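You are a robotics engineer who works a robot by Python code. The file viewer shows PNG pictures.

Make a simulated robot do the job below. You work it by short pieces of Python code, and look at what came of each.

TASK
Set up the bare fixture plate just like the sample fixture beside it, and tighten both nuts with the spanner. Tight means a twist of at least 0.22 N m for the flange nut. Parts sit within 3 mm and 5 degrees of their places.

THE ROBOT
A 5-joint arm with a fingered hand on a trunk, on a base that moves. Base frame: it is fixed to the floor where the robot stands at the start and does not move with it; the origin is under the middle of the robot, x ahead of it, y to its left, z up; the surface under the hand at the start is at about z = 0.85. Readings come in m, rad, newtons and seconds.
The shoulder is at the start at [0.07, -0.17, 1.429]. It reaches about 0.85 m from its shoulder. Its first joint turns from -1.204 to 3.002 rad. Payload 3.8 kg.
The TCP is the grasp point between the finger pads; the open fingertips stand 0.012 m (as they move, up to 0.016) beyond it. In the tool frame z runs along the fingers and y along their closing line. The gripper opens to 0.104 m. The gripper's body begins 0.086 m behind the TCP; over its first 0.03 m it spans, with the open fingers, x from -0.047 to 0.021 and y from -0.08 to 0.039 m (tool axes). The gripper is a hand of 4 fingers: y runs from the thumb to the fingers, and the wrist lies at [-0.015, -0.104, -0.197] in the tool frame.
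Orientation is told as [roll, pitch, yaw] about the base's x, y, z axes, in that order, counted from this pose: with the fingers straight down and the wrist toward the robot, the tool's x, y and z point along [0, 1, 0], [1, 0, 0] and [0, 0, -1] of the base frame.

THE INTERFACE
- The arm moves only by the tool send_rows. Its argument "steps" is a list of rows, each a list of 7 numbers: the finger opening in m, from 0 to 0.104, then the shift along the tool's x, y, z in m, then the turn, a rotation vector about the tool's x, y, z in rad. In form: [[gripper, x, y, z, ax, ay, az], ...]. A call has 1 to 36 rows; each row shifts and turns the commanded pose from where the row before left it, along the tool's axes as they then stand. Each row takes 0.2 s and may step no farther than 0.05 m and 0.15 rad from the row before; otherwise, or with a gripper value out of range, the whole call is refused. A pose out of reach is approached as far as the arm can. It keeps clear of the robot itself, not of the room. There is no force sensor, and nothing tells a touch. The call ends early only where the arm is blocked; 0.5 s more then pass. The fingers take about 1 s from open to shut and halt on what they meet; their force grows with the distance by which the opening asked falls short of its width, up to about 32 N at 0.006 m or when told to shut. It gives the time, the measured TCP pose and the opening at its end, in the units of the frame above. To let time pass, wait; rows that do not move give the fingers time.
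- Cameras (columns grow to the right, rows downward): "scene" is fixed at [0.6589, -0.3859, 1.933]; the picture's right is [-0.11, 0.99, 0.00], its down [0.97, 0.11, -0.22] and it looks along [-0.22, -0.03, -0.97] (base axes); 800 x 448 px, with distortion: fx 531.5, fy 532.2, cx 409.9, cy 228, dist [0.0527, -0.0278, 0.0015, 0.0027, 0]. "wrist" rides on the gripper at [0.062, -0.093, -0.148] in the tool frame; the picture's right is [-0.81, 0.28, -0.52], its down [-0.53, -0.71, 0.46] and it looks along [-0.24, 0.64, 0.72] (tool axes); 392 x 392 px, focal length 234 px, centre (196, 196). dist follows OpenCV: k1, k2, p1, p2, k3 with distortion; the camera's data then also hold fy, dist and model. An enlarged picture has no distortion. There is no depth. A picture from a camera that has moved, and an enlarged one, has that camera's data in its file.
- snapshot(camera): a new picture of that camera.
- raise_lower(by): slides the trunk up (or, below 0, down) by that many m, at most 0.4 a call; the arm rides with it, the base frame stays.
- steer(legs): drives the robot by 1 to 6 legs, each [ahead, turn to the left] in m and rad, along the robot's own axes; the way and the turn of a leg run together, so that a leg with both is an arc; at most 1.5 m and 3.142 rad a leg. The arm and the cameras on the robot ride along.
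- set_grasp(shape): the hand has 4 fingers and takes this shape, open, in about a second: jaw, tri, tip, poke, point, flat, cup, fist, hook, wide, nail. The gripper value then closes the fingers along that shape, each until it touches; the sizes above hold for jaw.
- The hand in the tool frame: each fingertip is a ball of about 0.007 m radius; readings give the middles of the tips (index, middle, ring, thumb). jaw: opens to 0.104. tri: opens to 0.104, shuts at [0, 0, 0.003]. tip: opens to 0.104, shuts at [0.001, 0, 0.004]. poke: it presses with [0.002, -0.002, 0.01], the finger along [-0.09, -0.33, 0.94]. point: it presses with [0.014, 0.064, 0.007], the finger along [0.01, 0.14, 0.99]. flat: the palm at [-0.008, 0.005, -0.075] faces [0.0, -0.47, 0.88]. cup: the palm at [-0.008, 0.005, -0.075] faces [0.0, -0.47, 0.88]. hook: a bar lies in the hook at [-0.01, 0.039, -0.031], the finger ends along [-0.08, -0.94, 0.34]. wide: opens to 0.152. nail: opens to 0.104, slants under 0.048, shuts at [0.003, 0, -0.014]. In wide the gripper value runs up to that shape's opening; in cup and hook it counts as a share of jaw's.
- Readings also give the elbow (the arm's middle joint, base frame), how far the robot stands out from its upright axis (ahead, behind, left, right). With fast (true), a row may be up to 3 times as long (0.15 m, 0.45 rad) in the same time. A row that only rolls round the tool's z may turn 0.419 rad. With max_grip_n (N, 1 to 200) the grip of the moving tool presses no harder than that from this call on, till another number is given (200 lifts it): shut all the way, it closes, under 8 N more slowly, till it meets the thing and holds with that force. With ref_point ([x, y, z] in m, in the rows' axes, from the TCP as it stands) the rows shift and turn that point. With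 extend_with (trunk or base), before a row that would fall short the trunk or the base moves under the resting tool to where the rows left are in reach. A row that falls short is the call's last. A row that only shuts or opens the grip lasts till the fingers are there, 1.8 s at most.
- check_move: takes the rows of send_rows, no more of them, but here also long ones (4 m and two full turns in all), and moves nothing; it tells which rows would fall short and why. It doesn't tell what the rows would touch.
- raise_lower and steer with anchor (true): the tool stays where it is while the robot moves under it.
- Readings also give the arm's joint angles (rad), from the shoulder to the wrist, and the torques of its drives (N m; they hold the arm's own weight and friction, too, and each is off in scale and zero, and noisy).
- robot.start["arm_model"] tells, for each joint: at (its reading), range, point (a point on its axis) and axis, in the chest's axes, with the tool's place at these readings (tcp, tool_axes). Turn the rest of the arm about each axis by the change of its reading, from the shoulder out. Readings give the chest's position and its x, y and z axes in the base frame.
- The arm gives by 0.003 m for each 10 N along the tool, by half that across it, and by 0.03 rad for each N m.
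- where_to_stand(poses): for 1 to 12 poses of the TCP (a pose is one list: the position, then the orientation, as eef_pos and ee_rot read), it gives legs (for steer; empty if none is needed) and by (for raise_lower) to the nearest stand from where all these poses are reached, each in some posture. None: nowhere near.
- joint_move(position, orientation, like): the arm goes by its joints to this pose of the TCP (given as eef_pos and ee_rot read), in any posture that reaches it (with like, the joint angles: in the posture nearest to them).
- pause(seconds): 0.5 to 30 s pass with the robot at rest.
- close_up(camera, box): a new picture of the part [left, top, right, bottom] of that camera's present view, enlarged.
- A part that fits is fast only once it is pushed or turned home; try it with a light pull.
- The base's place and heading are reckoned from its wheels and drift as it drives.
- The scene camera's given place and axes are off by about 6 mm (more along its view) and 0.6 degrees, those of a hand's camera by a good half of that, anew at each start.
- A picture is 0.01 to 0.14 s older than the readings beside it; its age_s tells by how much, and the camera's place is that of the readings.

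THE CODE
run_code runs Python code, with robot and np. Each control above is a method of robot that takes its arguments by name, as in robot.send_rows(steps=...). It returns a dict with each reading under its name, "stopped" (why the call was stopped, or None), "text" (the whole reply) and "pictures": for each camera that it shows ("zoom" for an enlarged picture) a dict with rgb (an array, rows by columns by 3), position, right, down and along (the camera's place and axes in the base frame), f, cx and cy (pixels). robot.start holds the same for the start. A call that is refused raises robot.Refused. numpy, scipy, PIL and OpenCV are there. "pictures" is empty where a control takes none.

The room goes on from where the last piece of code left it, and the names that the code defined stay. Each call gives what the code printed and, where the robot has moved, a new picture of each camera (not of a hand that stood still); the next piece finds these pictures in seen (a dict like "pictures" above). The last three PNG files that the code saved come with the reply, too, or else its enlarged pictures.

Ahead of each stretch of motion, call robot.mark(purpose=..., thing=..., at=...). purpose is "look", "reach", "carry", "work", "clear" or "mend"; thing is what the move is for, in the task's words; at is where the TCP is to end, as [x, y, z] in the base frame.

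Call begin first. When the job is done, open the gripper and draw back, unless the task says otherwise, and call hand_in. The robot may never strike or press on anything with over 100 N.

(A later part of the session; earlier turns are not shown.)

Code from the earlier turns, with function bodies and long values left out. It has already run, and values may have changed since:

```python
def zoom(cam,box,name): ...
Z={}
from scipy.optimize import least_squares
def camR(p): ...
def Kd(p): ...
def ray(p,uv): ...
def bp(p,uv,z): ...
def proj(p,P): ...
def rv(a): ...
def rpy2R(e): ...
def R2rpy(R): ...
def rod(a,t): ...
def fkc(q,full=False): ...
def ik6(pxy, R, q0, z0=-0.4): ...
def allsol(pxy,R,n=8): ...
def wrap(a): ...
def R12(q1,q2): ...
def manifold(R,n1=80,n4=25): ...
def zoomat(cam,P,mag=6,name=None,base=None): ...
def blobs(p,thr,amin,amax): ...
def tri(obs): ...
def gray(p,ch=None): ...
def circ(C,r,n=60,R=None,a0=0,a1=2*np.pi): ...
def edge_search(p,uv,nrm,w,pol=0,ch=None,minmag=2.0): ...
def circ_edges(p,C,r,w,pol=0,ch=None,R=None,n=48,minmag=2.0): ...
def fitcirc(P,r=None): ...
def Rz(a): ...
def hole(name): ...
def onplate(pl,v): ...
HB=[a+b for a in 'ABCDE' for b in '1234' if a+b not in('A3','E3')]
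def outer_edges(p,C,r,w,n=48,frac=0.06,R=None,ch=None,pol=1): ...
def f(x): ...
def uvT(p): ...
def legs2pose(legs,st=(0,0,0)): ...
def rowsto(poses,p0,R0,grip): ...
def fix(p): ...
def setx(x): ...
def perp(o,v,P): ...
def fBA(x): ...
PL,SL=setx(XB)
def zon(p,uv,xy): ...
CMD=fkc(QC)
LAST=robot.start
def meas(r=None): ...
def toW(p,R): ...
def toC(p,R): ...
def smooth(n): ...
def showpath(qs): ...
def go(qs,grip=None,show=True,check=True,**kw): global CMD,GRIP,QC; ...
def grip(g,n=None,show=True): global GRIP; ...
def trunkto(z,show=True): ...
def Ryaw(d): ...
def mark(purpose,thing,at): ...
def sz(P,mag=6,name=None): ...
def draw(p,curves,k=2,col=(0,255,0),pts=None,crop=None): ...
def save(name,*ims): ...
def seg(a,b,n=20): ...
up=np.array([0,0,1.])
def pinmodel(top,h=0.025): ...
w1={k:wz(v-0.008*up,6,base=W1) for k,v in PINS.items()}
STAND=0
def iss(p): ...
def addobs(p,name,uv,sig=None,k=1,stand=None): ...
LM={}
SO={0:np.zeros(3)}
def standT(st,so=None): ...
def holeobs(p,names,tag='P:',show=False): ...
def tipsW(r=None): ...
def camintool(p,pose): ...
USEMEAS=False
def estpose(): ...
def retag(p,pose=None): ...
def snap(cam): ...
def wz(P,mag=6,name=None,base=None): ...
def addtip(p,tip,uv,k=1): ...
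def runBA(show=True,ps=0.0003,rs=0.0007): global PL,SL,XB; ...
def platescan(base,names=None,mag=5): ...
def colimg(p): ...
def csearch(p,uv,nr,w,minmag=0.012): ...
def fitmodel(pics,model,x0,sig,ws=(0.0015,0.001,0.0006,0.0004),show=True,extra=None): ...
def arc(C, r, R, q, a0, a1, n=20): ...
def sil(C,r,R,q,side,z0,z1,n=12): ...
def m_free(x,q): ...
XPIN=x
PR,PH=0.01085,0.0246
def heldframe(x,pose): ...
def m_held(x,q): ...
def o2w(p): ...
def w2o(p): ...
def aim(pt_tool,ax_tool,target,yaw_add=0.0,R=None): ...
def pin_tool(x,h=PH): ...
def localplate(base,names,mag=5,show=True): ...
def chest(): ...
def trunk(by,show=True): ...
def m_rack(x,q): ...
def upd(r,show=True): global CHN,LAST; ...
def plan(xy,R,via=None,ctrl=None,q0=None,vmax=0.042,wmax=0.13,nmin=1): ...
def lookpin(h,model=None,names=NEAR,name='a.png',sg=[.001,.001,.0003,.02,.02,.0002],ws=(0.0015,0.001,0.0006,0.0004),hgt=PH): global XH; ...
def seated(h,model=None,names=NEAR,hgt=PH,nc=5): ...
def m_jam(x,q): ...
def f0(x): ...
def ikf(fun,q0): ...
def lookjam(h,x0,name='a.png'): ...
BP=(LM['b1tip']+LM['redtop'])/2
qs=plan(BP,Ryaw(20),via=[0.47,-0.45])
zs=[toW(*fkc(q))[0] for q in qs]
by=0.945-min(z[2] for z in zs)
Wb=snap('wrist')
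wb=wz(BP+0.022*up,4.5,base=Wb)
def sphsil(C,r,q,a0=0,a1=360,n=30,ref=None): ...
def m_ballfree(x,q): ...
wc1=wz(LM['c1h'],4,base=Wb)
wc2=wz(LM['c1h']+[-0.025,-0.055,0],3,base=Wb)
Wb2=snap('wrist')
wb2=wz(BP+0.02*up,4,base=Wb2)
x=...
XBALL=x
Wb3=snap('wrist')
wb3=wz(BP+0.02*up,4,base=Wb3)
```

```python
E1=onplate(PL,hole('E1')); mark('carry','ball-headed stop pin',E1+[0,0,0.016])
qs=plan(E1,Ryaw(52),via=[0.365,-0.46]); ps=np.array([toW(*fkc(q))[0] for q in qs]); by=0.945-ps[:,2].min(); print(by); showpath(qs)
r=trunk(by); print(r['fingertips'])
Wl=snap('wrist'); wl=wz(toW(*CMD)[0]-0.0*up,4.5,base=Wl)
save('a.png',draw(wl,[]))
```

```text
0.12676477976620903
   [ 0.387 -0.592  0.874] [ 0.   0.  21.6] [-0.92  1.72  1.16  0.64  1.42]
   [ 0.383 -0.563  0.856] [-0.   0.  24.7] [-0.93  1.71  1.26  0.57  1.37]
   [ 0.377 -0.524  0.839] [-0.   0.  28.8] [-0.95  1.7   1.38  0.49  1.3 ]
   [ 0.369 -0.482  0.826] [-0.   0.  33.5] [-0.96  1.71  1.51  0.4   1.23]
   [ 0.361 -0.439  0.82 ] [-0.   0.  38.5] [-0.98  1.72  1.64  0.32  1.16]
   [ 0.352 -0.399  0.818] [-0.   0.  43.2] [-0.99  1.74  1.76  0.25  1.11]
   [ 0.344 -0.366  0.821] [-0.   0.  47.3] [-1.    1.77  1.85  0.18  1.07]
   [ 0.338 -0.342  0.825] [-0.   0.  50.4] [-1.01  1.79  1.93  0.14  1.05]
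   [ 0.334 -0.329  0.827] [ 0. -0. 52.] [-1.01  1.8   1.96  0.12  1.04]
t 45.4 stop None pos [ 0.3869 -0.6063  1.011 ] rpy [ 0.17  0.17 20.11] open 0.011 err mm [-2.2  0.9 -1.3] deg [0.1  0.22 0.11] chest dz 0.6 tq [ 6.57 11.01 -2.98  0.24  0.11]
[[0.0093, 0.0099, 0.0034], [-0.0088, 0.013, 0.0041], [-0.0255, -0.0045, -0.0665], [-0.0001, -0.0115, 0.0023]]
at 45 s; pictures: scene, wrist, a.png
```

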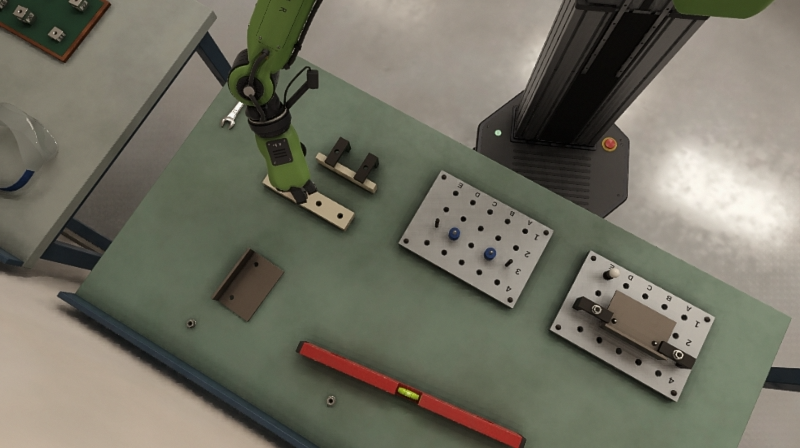

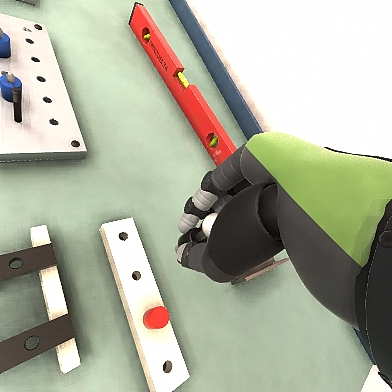

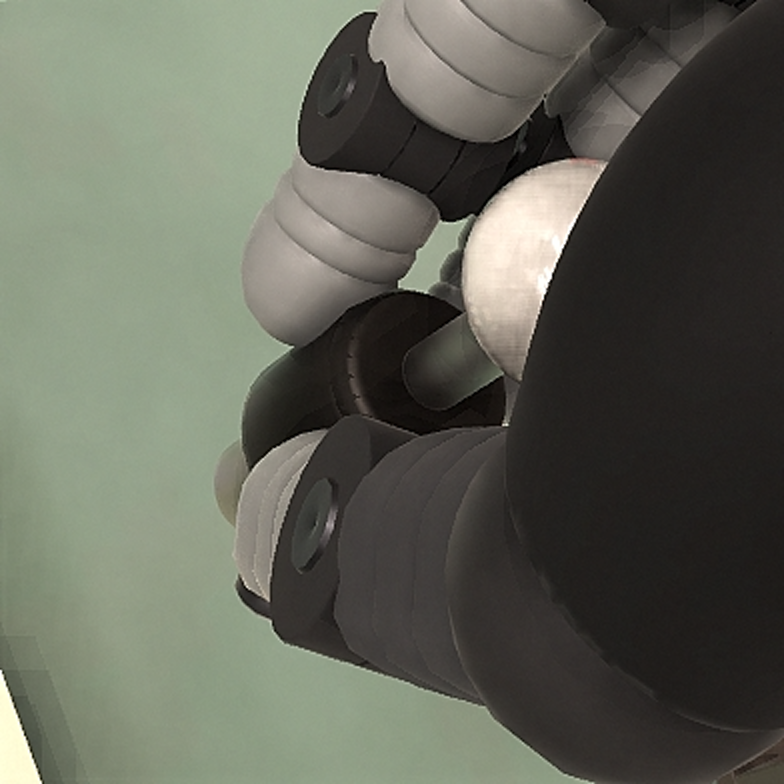

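```python
BH=0.018
def m_ball(x,q):
    C,R=heldframe(x,q['pose']); a=R[:,2]; B=C-BH*a; r=XBALL[3]
    return [arc(B,r,R,q,-85,-15,16),sil(B,r,R,q,-1,0.001,0.015),sphsil(B+XBALL[4]*a,XBALL[5],q,135,275),arc(B+0.0172*a,r,R,q,-150,-95,10),arc(B-x[5]*a,0.005,R,q,-70,5,14)]
x=fitmodel([wl],m_ball,[-0.0005,0.003,-0.003,0,0,0.0123],[.002,.002,.0005,.05,.05,.0002],ws=(0.002,0.0015,0.001,0.0006,0.0004)); XH=x
save('b.png',draw(wl,m_ball(x,fix(wl))))
pt,ax=pin_tool(XH,BH); xy,R=aim(pt,ax,E1,R=Ryaw(52)); qs=plan(xy,R,via=[0.365,-0.46]); showpath(qs)
```

```text
fit [-0.0018  0.0015 -0.003   0.0553  0.0084  0.0121] sd [0.0002 0.0003 0.0005 0.0037 0.0018 0.0001] n 88 med 0.42
   [ 0.387 -0.592  1.001] [ 0.  -0.2 21.6] [-0.92  1.72  1.16  0.64  1.42]
   [ 0.383 -0.563  0.984] [ 0.  -0.5 24.7] [-0.93  1.7   1.26  0.57  1.36]
   [ 0.377 -0.524  0.967] [ 0.  -0.9 28.8] [-0.94  1.69  1.38  0.5   1.29]
   [ 0.369 -0.482  0.954] [ 0.  -1.4 33.5] [-0.95  1.68  1.51  0.42  1.21]
   [ 0.36  -0.439  0.947] [-0.1 -1.9 38.5] [-0.96  1.68  1.63  0.34  1.14]
   [ 0.351 -0.399  0.946] [-0.2 -2.3 43.2] [-0.97  1.69  1.75  0.28  1.08]
   [ 0.343 -0.366  0.947] [-0.3 -2.7 47.4] [-0.98  1.71  1.84  0.22  1.03]
   [ 0.336 -0.342  0.951] [-0.4 -3.  50.4] [-0.99  1.72  1.91  0.18  1.  ]
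   [ 0.332 -0.329  0.953] [-0.5 -3.2 52. ] [-0.99  1.73  1.95  0.16  0.98]
at 45 s; pictures: b.png
```

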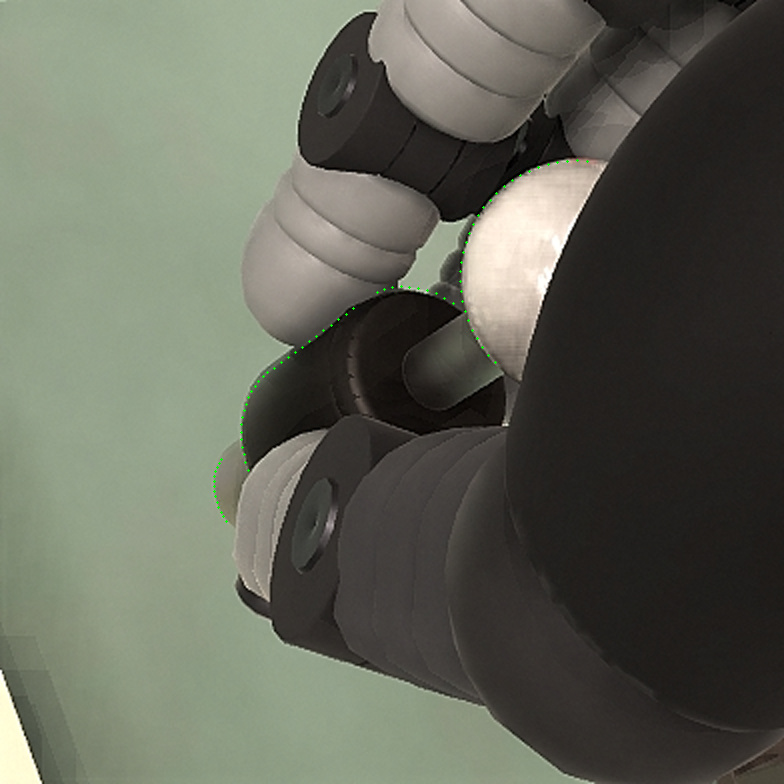

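```python
go(qs)
P,R=toW(*CMD); trunk(PL[2]+0.017-(P+R@pt)[2])
d,pl,W9=lookpin('E1',m_ball,['A1','A2','B1','B2','C1','C2','C3','D1','D2','E2','C4'],hgt=BH)
ws=wz(onplate(SL,hole('C2')+[0,0,0.015]),6,base=W9)
save('b.png',draw(ws,[circ(onplate(SL,hole(h)),0.011,16) for h in('B2','C2','D2','C3','B3')]),draw(ws,[]))
```

```text
t 47.7 stop None pos [ 0.3328 -0.3289  0.9536] rpy [-0.06 -3.21 52.08] open 0.0111 err mm [0.6 0.5 0.4] deg [0.3  0.31 0.09] chest dz 0.6 tq [5.53 6.55 0.97 0.51 0.1 ]
t 49.0 stop None pos [ 0.3326 -0.3287  0.9042] rpy [-0.11 -3.21 51.97] open 0.0107 err mm [0.3 0.7 2.5] deg [ 0.26  0.26 -0.03] chest dz -0.7 tq [5.2  6.68 1.05 0.48 0.03]
local plate [ 0.4402 -0.2894  0.8689 -0.4068] d mm [ 0.66 -1.79 -0.87 -0.04] 2 rms 0.6
fit [-0.0023  0.0015 -0.0029  0.0589  0.0105  0.012 ] sd [0.0001 0.0002 0.0003 0.0033 0.0018 0.0001] n 88 med 0.52
axis [0.0039 0.0016 1.    ] shank end - hole mm [-0.3325  1.3785  5.8501]
at 49 s; pictures: scene, wrist, a.png, b.png
```

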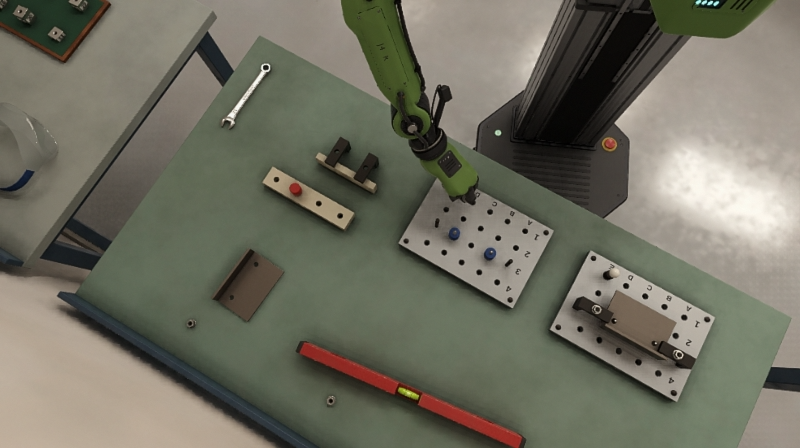

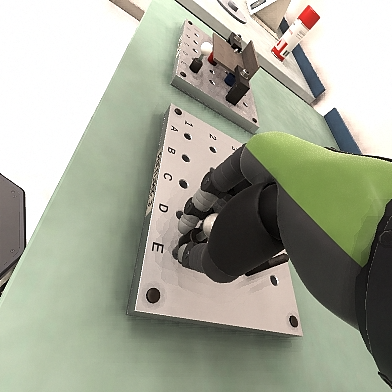

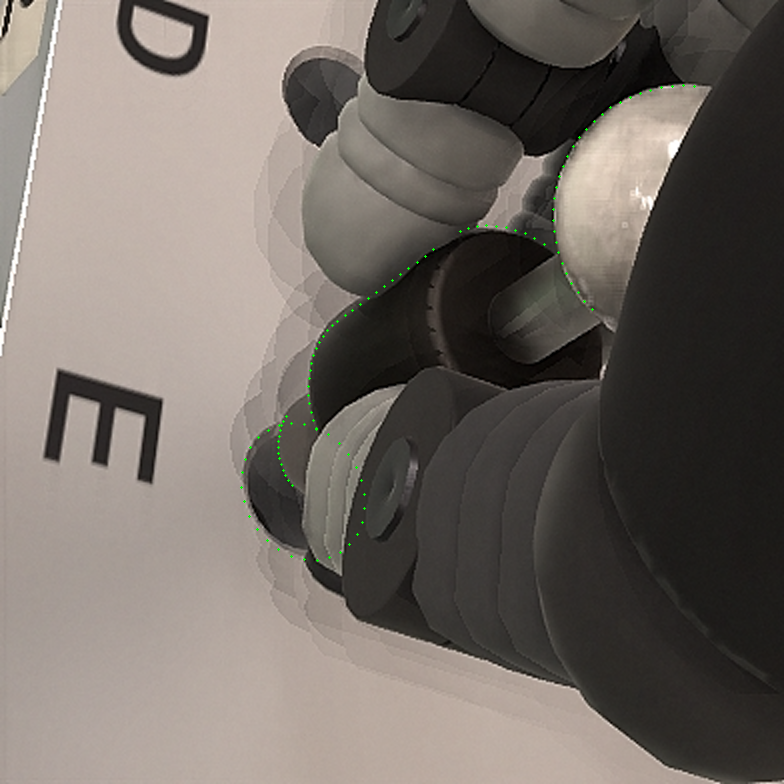

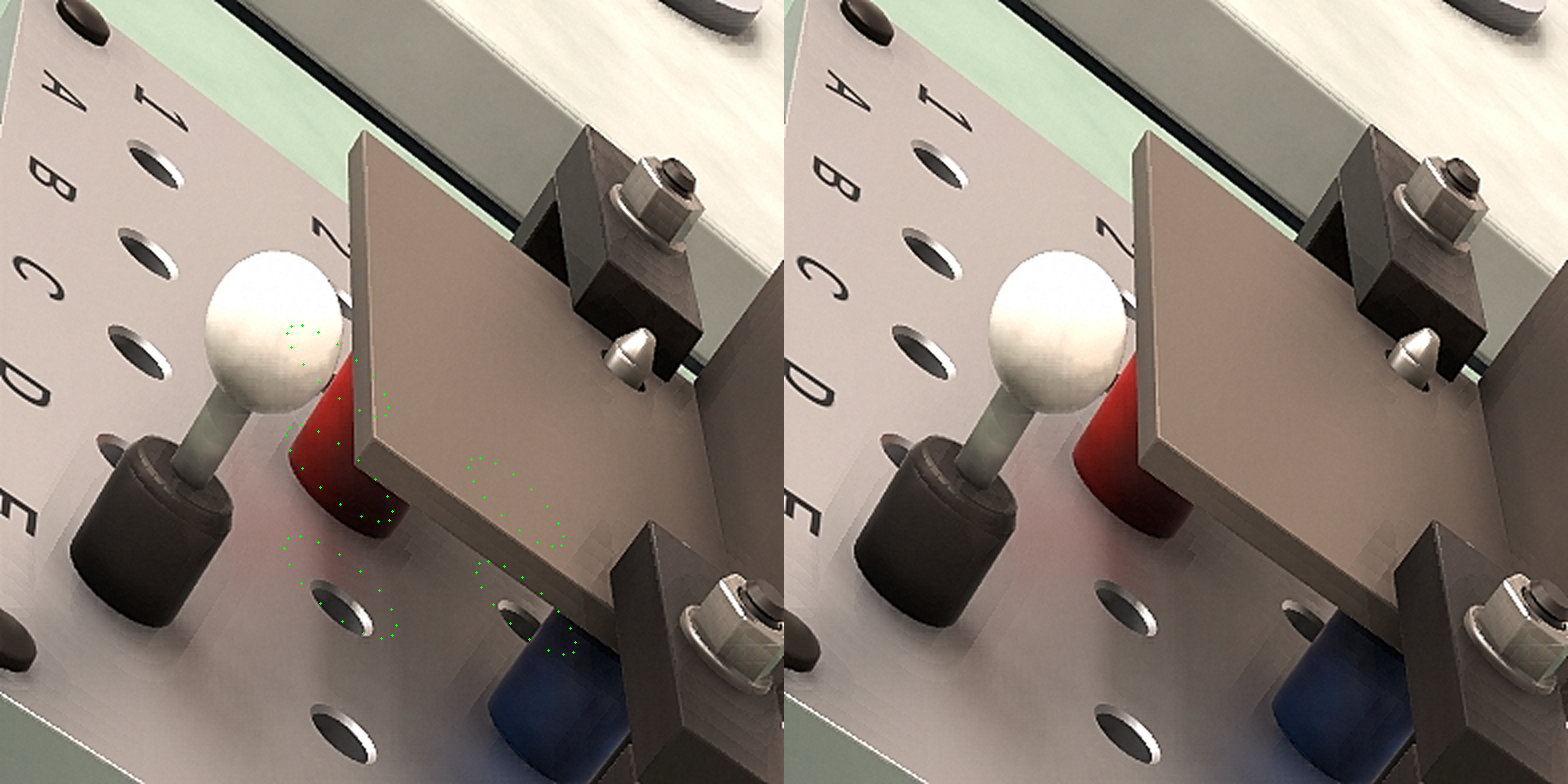

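```python
def estpose():
    pc,Rc=toW(*CMD); pm,Rm=meas()
    if USEMEAS: return pm,Rm
    return 0.7*pc+0.3*pm,Rm
def plate6(W,names,target=None,arcrng=(-100,10),show=True):
    """6-dof pose of the plate as one wrist view sees it; returns function hole->point, and rotation"""
    q0=fix(W); pl=np.r_[w2o(PL[:3]),PL[3]-SO[STAND][2]]; rays=[]; pts=[]; o=q0['position']
    for h in names+([target] if target else []):
        C=onplate(pl,hole(h)); uv=proj(q0,C)
        if uv.min()<10 or uv.max()>382: continue
        p=wz(C,5,base=W); q=fix(p); sc=q['f']/np.linalg.norm(C-o)
        if h==target: tq=q; continue
        try:
            for w in (0.003,0.0012,0.0007):
                e=outer_edges(q,C,0.00615,max(2,w*sc),frac=0.03); x,res=fitcirc(bp(q,e,pl[2]),0.00615); C=np.r_[x[:2],pl[2]]
        except Exception: continue
        if res<0.0001 and len(e)>26: rays.append((h,(C-o)/np.linalg.norm(C-o)))
    def T(x,v): return pl[:3]+x[:3]+np.array(v)@(rv(x[3:])@Rz(pl[3])).T
    sg=np.array([.003,.003,.0008,.0012,.0012,.002]); E=None
    def f(x):
        r=[np.cross(v,T(x,hole(h))-o)/0.00008 for h,v in rays]+[x/sg]
        if E is not None:
            C=T(x,hole(target)); r.append((np.linalg.norm(bp(tq,E,C[2])[:,:2]-C[:2],axis=1)-0.00615)/0.0002)
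        return np.concatenate(r)
    s=least_squares(f,np.zeros(6),x_scale=0.001,loss='soft_l1')
    if target:
        for w in(0.0008,0.0005):
            C=T(s.x,hole(target)); uv=proj(tq,arc(C,0.00615,np.eye(3),tq,*arcrng,24)); t=np.gradient(uv,axis=0); nr=np.c_[t[:,1],-t[:,0]]; nr/=np.linalg.norm(nr,axis=1)[:,None]
            e,ok=csearch(tq,uv,nr,w*tq['f']/np.linalg.norm(C-o)); E=e[ok] if ok.sum()>3 else None
            s=least_squares(f,s.x,x_scale=0.001,loss='cauchy')
    if show: print('plate6 mm/mrad',(s.x*1e3).round(2),[h for h,v in rays],'rms',s.fun[:3*len(rays)].std().round(2))
    x=s.x; return (lambda v:T(x,hole(v) if isinstance(v,str) else v)),rv(x[3:])@Rz(pl[3])
def lookpin(h,model,hgt,names=HB,name='a.png',sg=[.001,.001,.0003,.02,.02,.0002],ws=(0.0015,0.001,0.0006,0.0004),target=False):
    global XH
    W=snap('wrist'); F,Rp=plate6(W,[n for n in names if n!=h and n not in USED],h if target else None)
    w=wz(toW(*CMD)[0]-0.012*up,5,base=W); x=fitmodel([w],model,XH,sg,ws=ws); XH=x
    C,R=heldframe(x,w['pose']); d=C-(hgt+x[5])*R[:,2]-F(h); print('axis',R[:,2],'shank end - hole mm',d*1e3)
    save(name,draw(w,model(x,fix(w))+[circ(F(h),0.00615,30)])); return d,R[:,2]
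USED=['B3','D3']
d,a=lookpin('E1',m_ball,BH); d,a=lookpin('E1',m_ball,BH,target=True,name='b.png')
```

```text
plate6 mm/mrad [ 0.95 -1.2  -0.37 -0.37  0.73 -0.94] ['A1', 'A2', 'B1', 'C1', 'D1', 'E4'] rms 0.17
fit [-0.0023  0.0015 -0.0028  0.0569  0.0125  0.0119] sd [0.0001 0.0002 0.0003 0.0033 0.0017 0.0001] n 88 med 0.45
axis [ 0.0088 -0.0058  0.9999] shank end - hole mm [-0.5814  1.1709  5.956 ]
plate6 mm/mrad [ 1.02 -1.15 -0.45 -0.61  1.97 -0.71] ['A1', 'A2', 'B1', 'C1', 'D1', 'E4'] rms 0.28
fit [-0.0023  0.0016 -0.0028  0.058   0.0128  0.0119] sd [0.0001 0.0002 0.0003 0.0033 0.0018 0.0001] n 88 med 0.46
axis [ 0.0098 -0.005   0.9999] shank end - hole mm [-0.6247  1.1494  5.8306]
at 49 s; pictures: a.png, b.png
```

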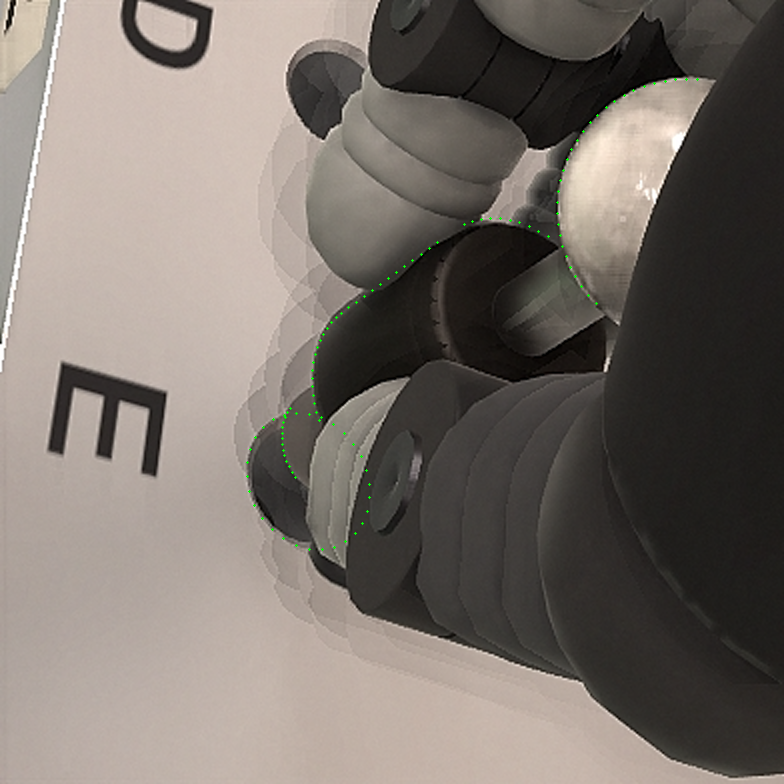

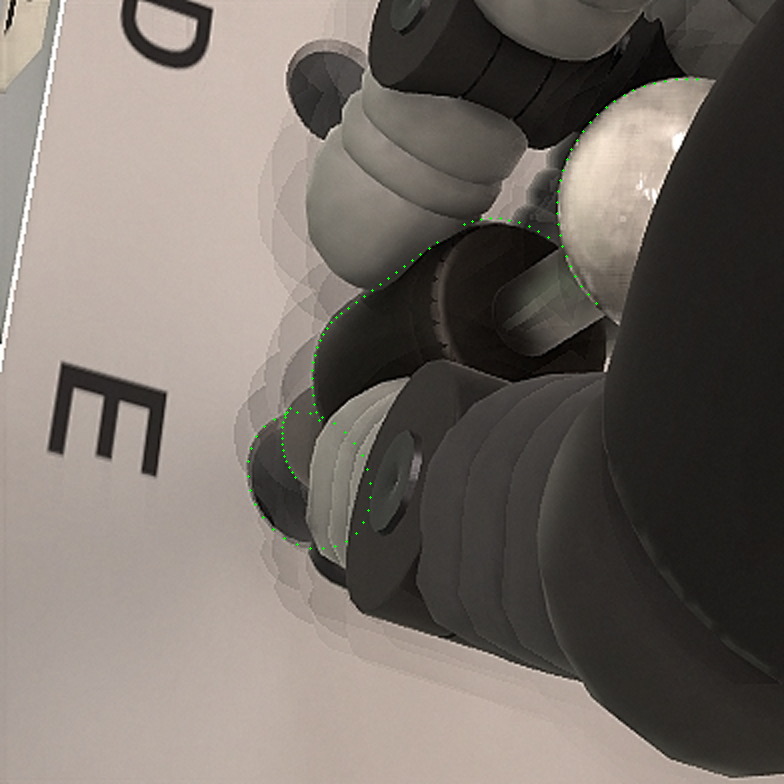

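```python
def nudge(dxy,pt=np.zeros(3),w=np.zeros(3),n=1):
    P,R=toW(*CMD); X=P+R@pt+np.r_[dxy[:2],0]; R2=rv(w)@R; z0=X[2]
    go(plan((X-R2@pt)[:2],R2,nmin=n)); P,R=toW(*CMD); return (P+R@pt)[2]-z0
pe,ax=pin_tool(XH,BH+0.012)
dz=nudge(-d,pe); trunk(-d[2]-dz-0.004)
d,a=lookpin('E1',lambda x,q:m_ball(x,q)[:4],BH,sg=[.001,.001,.001,.03,.03,.0002])
```

```text
t 49.6 stop None pos [ 0.3334 -0.3305  0.9023] rpy [-0.11 -3.32 51.97] open 0.0108 err mm [0.5 0.  0.6] deg [ 0.35  0.19 -0.03] chest dz 0.2 tq [5.83 7.17 1.06 0.53 0.04]
t 50.2 stop None pos [ 0.3324 -0.33    0.8908] rpy [-0.11 -3.32 51.97] open 0.0108 err mm [-0.5  0.5 -1.1] deg [ 0.35  0.19 -0.03] chest dz -0.2 tq [5.96 7.34 1.42 0.42 0.13]
plate6 mm/mrad [ 0.76 -1.1   0.06  0.19  0.04 -0.32] ['A1', 'A2', 'B1', 'C1', 'D1', 'E4'] rms 0.1
fit [-0.0022  0.0012 -0.0029  0.0772  0.0131  0.0119] sd [0.0002 0.0004 0.0006 0.0045 0.0024 0.0002] n 74 med 0.36
axis [0.0206 0.0084 0.9998] shank end - hole mm [-0.6527 -0.6992 -5.1792]
at 50 s; pictures: scene, wrist, a.png
```

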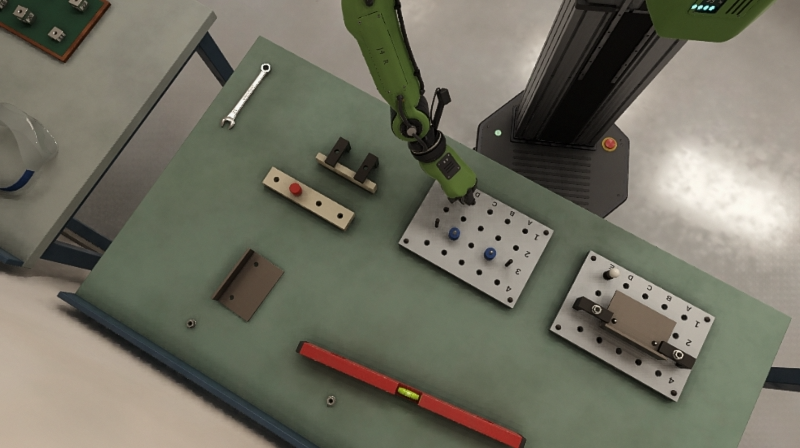

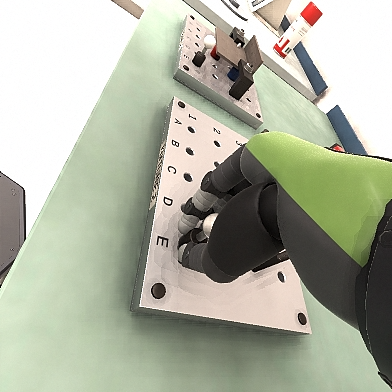

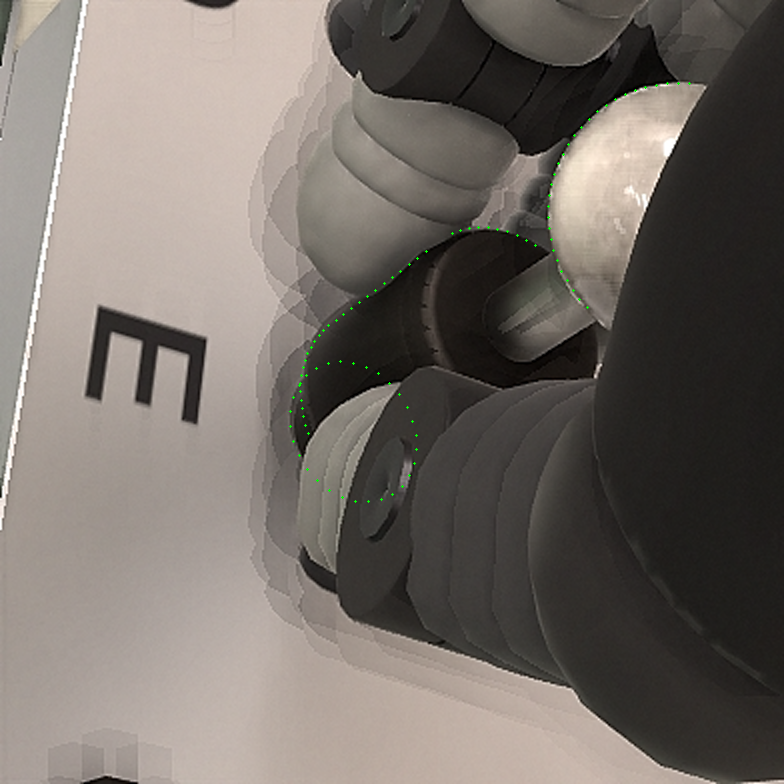

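```python
trunk(-0.0068)
mark('clear','ball-headed stop pin',toW(*CMD)[0]+[0,0,0.06])
grip(0.04)
d,a=lookpin('E1',lambda x,q:m_ball(x,q)[:4],BH,sg=[.002,.002,.001,.03,.03,.0002],name='b.png',ws=(0.002,0.0015,0.001,0.0006,0.0004))
USED.append('E1')
if d[2]<-0.0105:
    trunk(0.058)
    RP=LM['redtop'].copy(); print(RP); mark('reach','red rest',[RP[0],RP[1],0.8895])
    qs=plan(RP,Ryaw(0),via=[0.375,-0.48]); showpath(qs)
```

```text
t 50.9 stop None pos [ 0.3328 -0.3298  0.8861] rpy [-0.11 -3.32 51.97] open 0.0109 err mm [-0.1  0.7  1. ] deg [ 0.35  0.19 -0.03] chest dz 0.2 tq [5.09 6.93 0.85 0.24 0.  ]
t 52.2 stop None pos [ 0.3323 -0.33    0.8863] rpy [-0.11 -3.21 51.97] open 0.0406 err mm [-0.6  0.5  1.2] deg [ 0.26  0.26 -0.03] chest dz 0.5 tq [5.53 7.58 1.13 0.45 0.06]
   tips [[0.0089, 0.0251, 0.0027], [-0.0086, 0.0265, 0.0037], [-0.0251, -0.0063, -0.0563], [0.0007, -0.0264, 0.0038]]
plate6 mm/mrad [ 1.28 -0.56 -0.27 -0.27  0.48 -0.35] ['A1', 'A2', 'B1', 'C1', 'E4'] rms 0.18
fit [-0.0014  0.0012 -0.0037  0.0492  0.0018  0.0119] sd [0.0003 0.0005 0.0007 0.0047 0.0023 0.0002] n 72 med 0.25
axis [-0.0044 -0.0052  1.    ] shank end - hole mm [ -1.0704  -0.3349 -10.2599]
at 52 s; pictures: scene, wrist, b.png
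```

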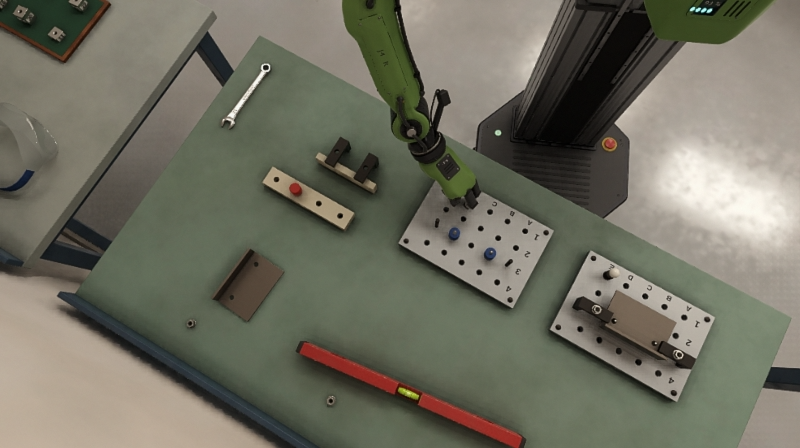

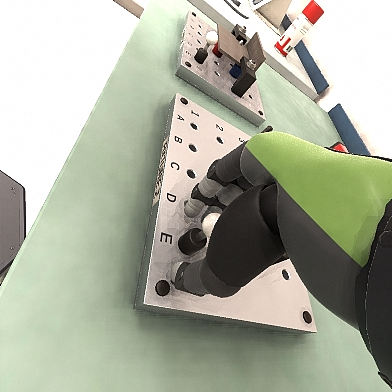

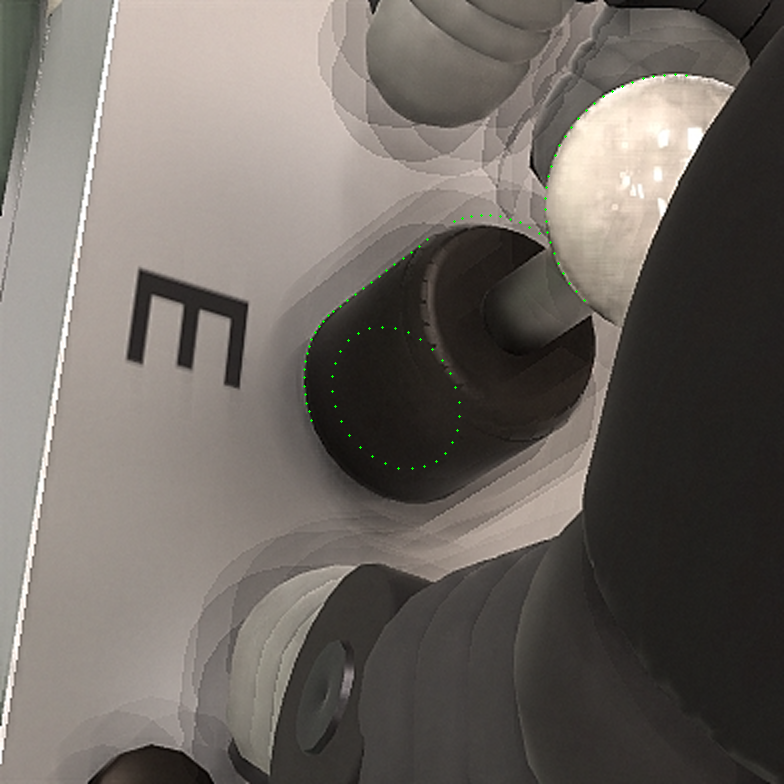

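```python
trunk(0.058)
RP=LM['redtop'].copy(); print(RP); mark('reach','red rest',[RP[0],RP[1],0.8895])
qs=plan(RP,Ryaw(0),via=[0.375,-0.48]); ps=np.array([toW(*fkc(q))[0] for q in qs]); print(ps[:,2]); assert ps[:,2].min()>0.93
go(qs)
Wa=snap('wrist'); wa=wz(RP-0.012*up,6,base=Wa)
def m_rack2(x,q): return m_free(np.r_[x,XPIN[3:]],q)[:4]
x=fitmodel([wa],m_rack2,RP,[.002,.002,.0004],ws=(0.002,0.001,0.0006,0.0004)); print(x-toW(*CMD)[0])
se1=sz(onplate(PL,hole('E1'))+0.02*up,10)
q=fix(se1); B=onplate(PL,hole('E1'))
xb=fitmodel([se1],lambda x,q:[sphsil(B+x[0]*up,x[1],q)],[0.04,0.0094],[.005,.001]); 
B=onplate(SL,hole('E1')); xb2=fitmodel([Z['s1']],lambda x,q:[sphsil(B+x[0]*up,x[1],q)],[0.04,0.0094],[.005,.001])
save('a.png',draw(wa,m_rack2(x,fix(wa))),draw(se1,[sphsil(onplate(PL,hole('E1'))+xb[0]*up,xb[1],q)],k=1))
```

```text
t 53.5 stop None pos [ 0.3323 -0.3298  0.9413] rpy [-0.11 -3.32 51.97] open 0.0406 err mm [-0.6  0.7 -1.8] deg [ 0.35  0.19 -0.03] chest dz -0.6 tq [6.04 7.6  1.16 0.49 0.12]
[ 0.3685 -0.6551  0.894 ]
[0.942  0.9404 0.9389 0.9382 0.9391 0.9424 0.9484 0.9573 0.968  0.9783 0.9848]
t 56.2 stop None pos [ 0.369  -0.6538  0.986 ] rpy [0.17 0.   0.  ] open 0.0406 err mm [0.5 1.3 1.2] deg [ 0.17  0.   -0.  ] chest dz 1.6 tq [ 5.56 10.4  -2.9   0.06  0.04]
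fit [ 0.3696 -0.6559  0.8941] sd [0.0001 0.0001 0.0003] n 87 med 0.44
[ 0.001  -0.0008 -0.0907]
fit [0.0397 0.0093] sd [0.0002 0.    ] n 31 med 0.68
fit [0.0389 0.0093] sd [0.0001 0.    ] n 32 med 0.45
at 56 s; pictures: scene, wrist, a.png
```

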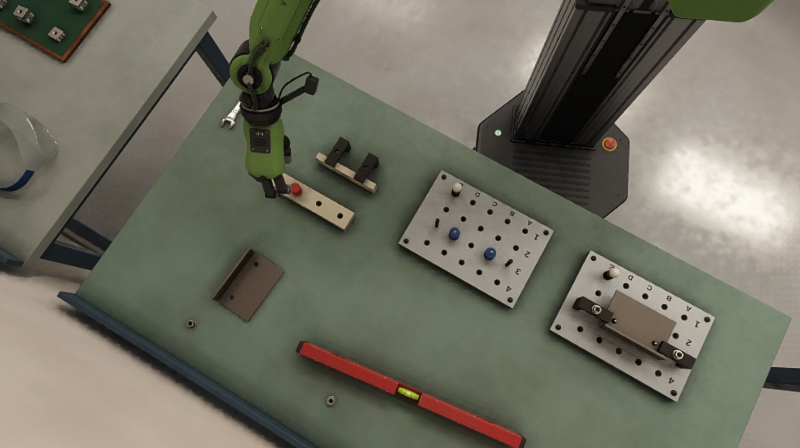

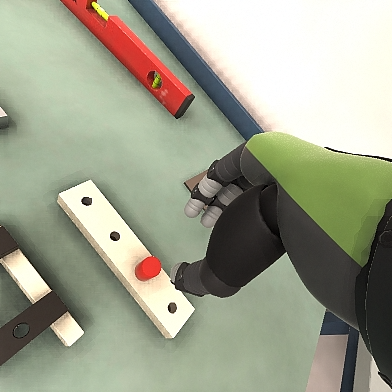

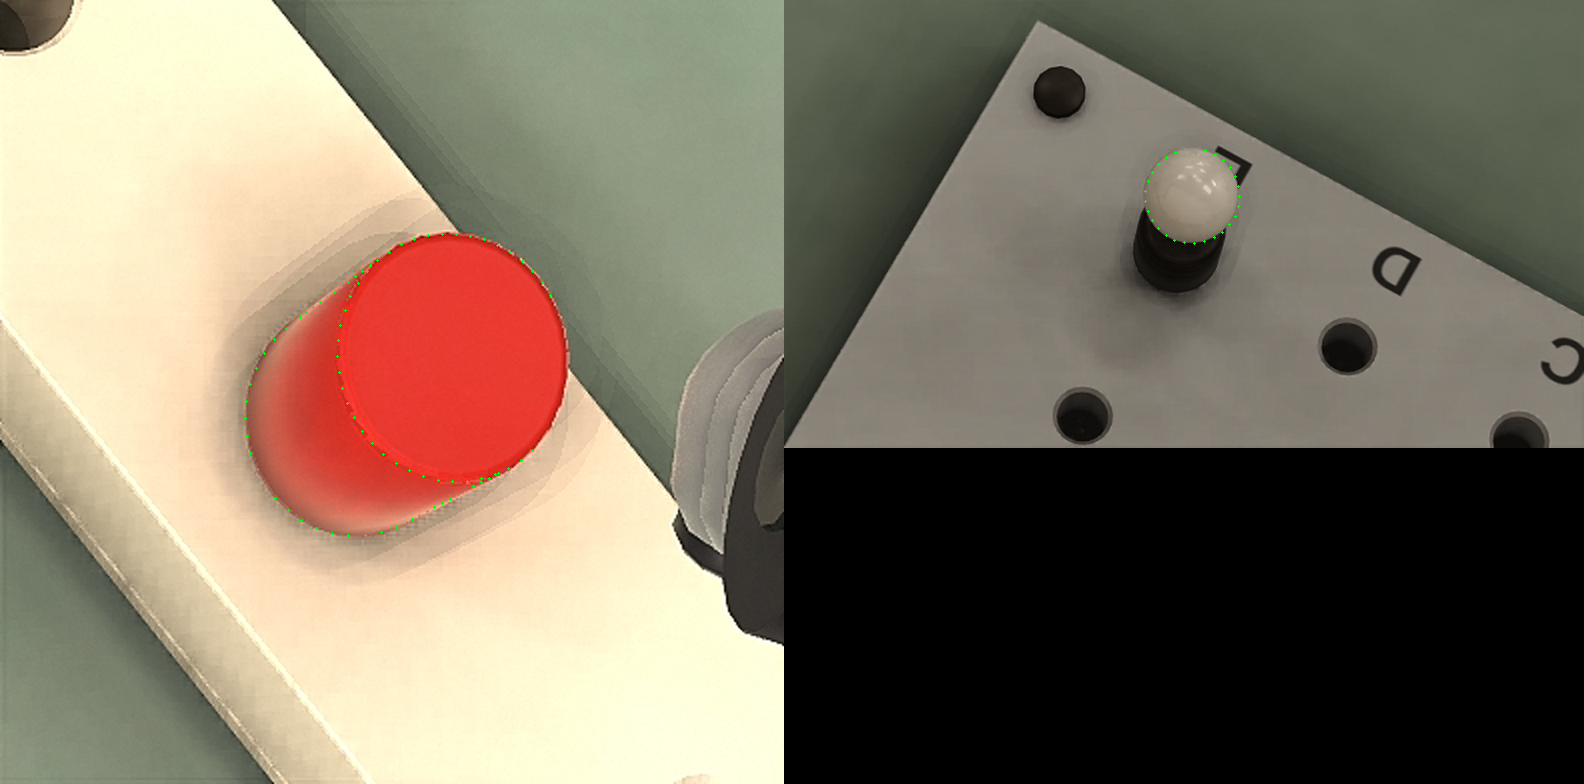

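```python
trunkto(0.8895); r=grip(0.0,22)
C2=onplate(PL,hole('C2')); mark('carry','red rest',C2+[0,0,0.021])
qs=plan(C2,Ryaw(10),via=[0.41,-0.46]); ps=np.array([toW(*fkc(q))[0] for q in qs]); by=0.965-ps[ps[:,1]>-0.42,2].min(); print(by,ps[:,2]+by)
r=trunk(by); print(r['fingertips'])
def m_red(x,q):
    c=m_held(x,q); C,R=heldframe(x,q['pose']); return [arc(C,PR,R,q,-190,30,44),c[1],c[2],c[5]]
Wl=snap('wrist'); wl=wz(toW(*CMD)[0]-0.012*up,5,base=Wl)
x=fitmodel([wl],m_red,[-0.001,0.0005,-0.004,0,0,0.0123],[.002,.002,.0005,.05,.05,.0002],ws=(0.002,0.0015,0.001,0.0006,0.0004)); XH=x
save('a.png',draw(wl,m_red(x,fix(wl))))
```

```text
t 57.8 stop None pos [ 0.3701 -0.6548  0.8899] rpy [0.06 0.   0.06] open 0.0406 err mm [1.6 0.3 0.4] deg [0.06 0.   0.06] chest dz -0.0 tq [ 5.47 10.06 -2.56 -0.07  0.01]
t 59.3 stop None pos [ 0.3691 -0.6543  0.8889] rpy [0.17 0.   0.06] open 0.0175 err mm [ 0.6  0.8 -0.6] deg [0.17 0.   0.06] chest dz -0.0 tq [ 4.83 10.62 -2.7  -0.08  0.08]
   tips [[0.0087, 0.0125, 0.0039], [-0.0089, 0.0158, 0.0038], [-0.0251, -0.0063, -0.0563], [-0.0001, -0.0188, 0.0034]]
0.09603330324289405 [0.9786 0.9682 0.9584 0.952  0.9507 0.9552 0.965  0.9792 0.996  1.013  1.027  1.0352]
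t 61.0 stop None pos [ 0.3699 -0.6535  0.9842] rpy [0.17 0.   0.06] open 0.0148 err mm [ 1.4  1.6 -1.3] deg [0.17 0.   0.06] chest dz -1.4 tq [ 5.07 11.14 -2.8   0.07  0.1 ]
[[0.0089, 0.0097, 0.0023], [-0.009, 0.015, 0.0038], [-0.0253, -0.0038, -0.0671], [0.0004, -0.0157, 0.0024]]
fit [-0.0015  0.0011 -0.004  -0.0505 -0.0718  0.0123] sd [0.0001 0.0003 0.0004 0.004  0.0031 0.0002] n 83 med 0.73
at 61 s; pictures: scene, wrist, a.png
```

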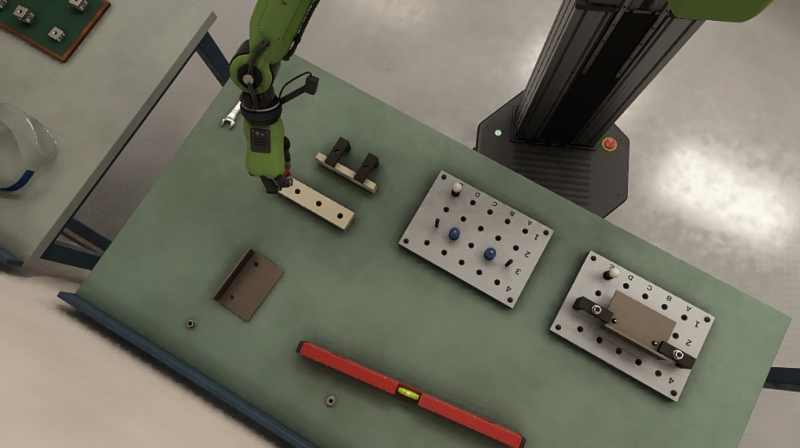

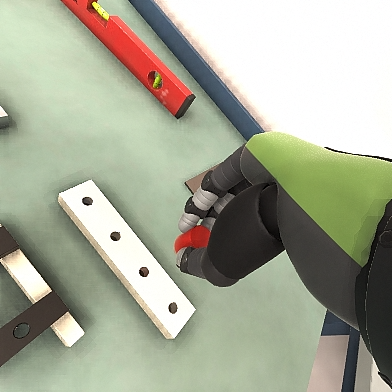

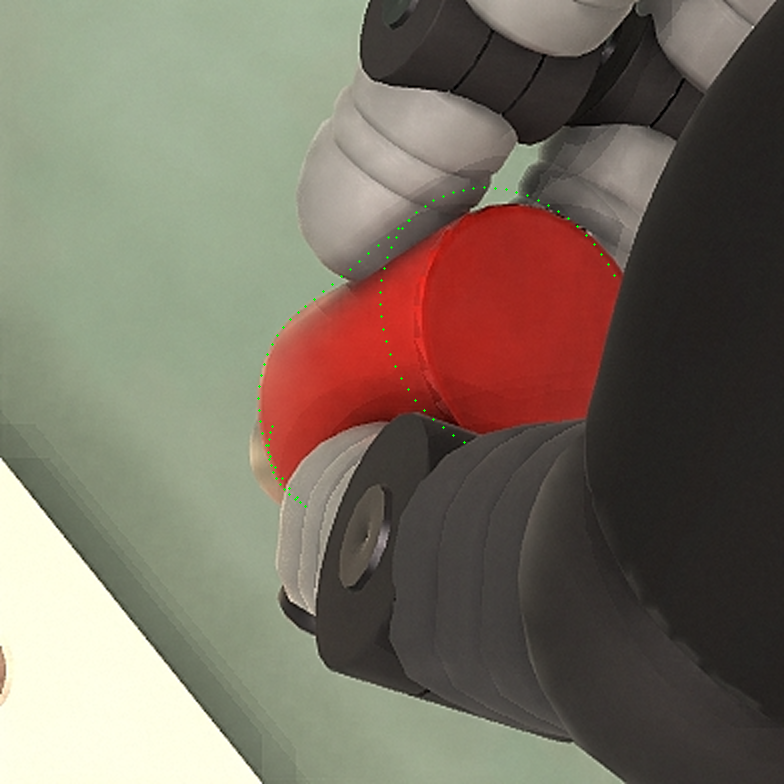

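```python
def initfit(p,curves,pts,x0,sig,k=2):
    q=fix(p); x0=np.array(x0,float); sig=np.array(sig,float)
    def f(x):
        cs=[proj(q,c).reshape(-1,2) for c in curves(x,q)]; r=[]
        for i,uv in pts:
            u=(np.array(uv)+0.5)/k-0.5; c=cs[i]
            if len(c)==1: r+=list(c[0]-u); continue
            a,b=c[:-1],c[1:]; t=np.clip(((u-a)*(b-a)).sum(1)/((b-a)**2).sum(1),0,1); d=np.linalg.norm(a+t[:,None]*(b-a)-u,axis=1); j=d.argmin()
            n=(b-a)[j]/np.linalg.norm((b-a)[j]); r.append(d[j]*np.sign(n[0]*(u-a[j])[1]-n[1]*(u-a[j])[0]))
        return np.r_[np.array(r)/0.7,(x-x0)/sig]
    s=least_squares(f,x0,x_scale=sig); print('init',s.x,np.abs(s.fun).max().round(2)); return s.x
x=initfit(wl,m_red,[(0,(419,320)),(0,(505,205)),(0,(600,250)),(0,(470,428)),(1,(260,385)),(1,(280,478)),(2,(330,291)),(3,(250,455)),(3,(276,498))],[-0.003,0.0005,-0.004,0,0.05,0.0123],[.003,.003,.0005,.1,.1,.0002])
x=fitmodel([wl],m_red,x,[.001,.001,.0004,.03,.03,.0002],ws=(0.0008,0.0005,0.0004)); XH=x
save('a.png',draw(wl,m_red(x,fix(wl))))
pt,ax=pin_tool(XH); xy,R=aim(pt,ax,C2,R=Ryaw(10)); qs=plan(xy,R,via=[0.41,-0.46]); showpath(qs)
```

```text
init [-0.0045  0.0018 -0.0033 -0.0115  0.0548  0.0121] 2.11
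fit [-0.0046  0.0015 -0.0035 -0.0164  0.0619  0.0121] sd [0.0001 0.0002 0.0003 0.0034 0.0023 0.0001] n 95 med 0.41
   [ 0.372 -0.644  0.979] [-0.1  0.   0.3] [-0.93  1.66  1.11  0.46  1.65]
   [ 0.379 -0.623  0.969] [-0.3  0.1  0.8] [-0.93  1.66  1.19  0.38  1.65]
   [ 0.387 -0.595  0.96 ] [-0.6  0.1  1.5] [-0.93  1.67  1.3   0.28  1.64]
   [ 0.395 -0.56   0.953] [-0.9  0.2  2.4] [-0.93  1.69  1.43  0.16  1.64]
   [ 0.402 -0.522  0.95 ] [-1.2  0.3  3.4] [-0.93  1.71  1.56  0.03  1.65]
   [ 0.408 -0.481  0.952] [-1.6  0.3  4.5] [-0.93  1.75  1.69 -0.1   1.67]
   [ 0.411 -0.439  0.959] [-2.   0.4  5.5] [-0.93  1.8   1.83 -0.23  1.7 ]
   [ 0.413 -0.399  0.97 ] [-2.4  0.5  6.6] [-0.92  1.86  1.96 -0.36  1.74]
   [ 0.411 -0.36   0.985] [-2.7  0.7  7.6] [-0.92  1.94  2.09 -0.47  1.81]
   [ 0.409 -0.327  1.002] [-3.   0.8  8.4] [-0.92  2.03  2.2  -0.57  1.88]
   [ 0.406 -0.299  1.017] [-3.3  0.8  9.2] [-0.91  2.13  2.28 -0.66  1.97]
   [ 0.402 -0.279  1.029] [-3.4  0.9  9.7] [-0.9   2.21  2.35 -0.71  2.04]
   [ 0.4   -0.268  1.036] [-3.5  0.9 10. ] [-0.9   2.27  2.38 -0.74  2.09]
at 61 s; pictures: a.png
```

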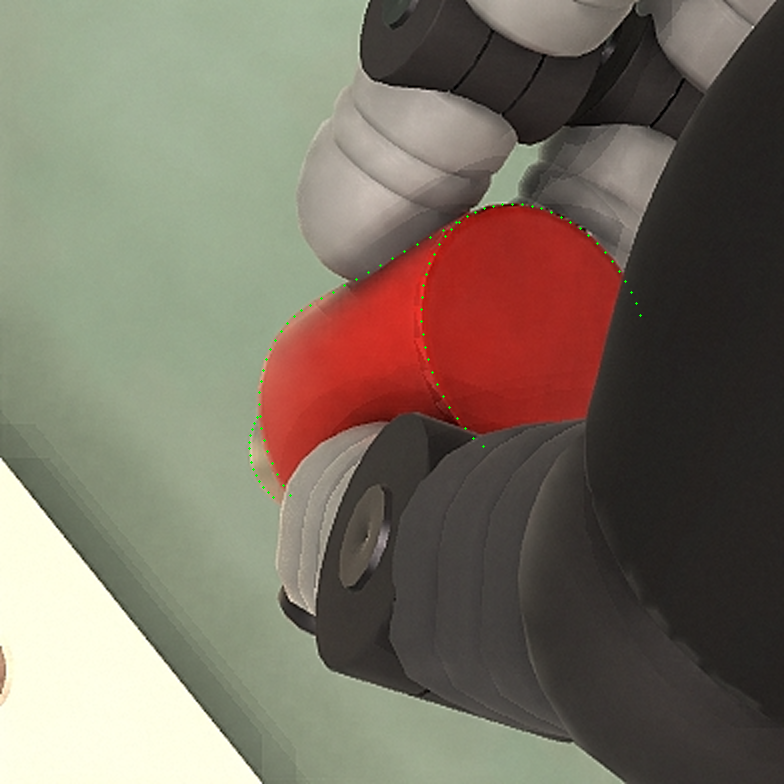

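```python
go(qs)
P,R=toW(*CMD); trunk(PL[2]+0.017-(P+R@pt)[2]); print(LAST['fingertips'])
d,a=lookpin('C2',m_red,PH)
```

```text
t 64.3 stop None pos [ 0.3988 -0.2676  1.0363] rpy [-3.55  0.97 10.37] open 0.0134 err mm [-1.7  0.1  0.1] deg [-0.01  0.03  0.4 ] chest dz -1.3 tq [ 9.47  6.24  0.64 -0.28  0.13]
t 66.2 stop None pos [ 0.4004 -0.2656  0.9081] rpy [-3.55  1.03 10.37] open 0.0134 err mm [-0.1  2.1  0.4] deg [-0.02  0.09  0.4 ] chest dz 1.0 tq [ 8.81  5.01  0.32 -0.31  0.03]
[[0.0077, 0.0105, 0.0042], [-0.0089, 0.0142, 0.0047], [-0.0253, -0.0038, -0.0671], [-0.0001, -0.0147, 0.0018]]
plate6 mm/mrad [ 0.47 -1.24 -0.97 -0.21  0.57  1.47] ['A1', 'A2', 'A4', 'B1', 'B2', 'C1', 'D1', 'D2', 'E2', 'E4'] rms 0.14
fit [-0.0051  0.0021 -0.0036  0.0129  0.0397  0.012 ] sd [0.0001 0.0002 0.0002 0.0036 0.0023 0.0001] n 92 med 0.44
axis [0.0264 0.0275 0.9993] shank end - hole mm [-0.7394  0.525   6.2143]
at 66 s; pictures: scene, wrist, a.png
```

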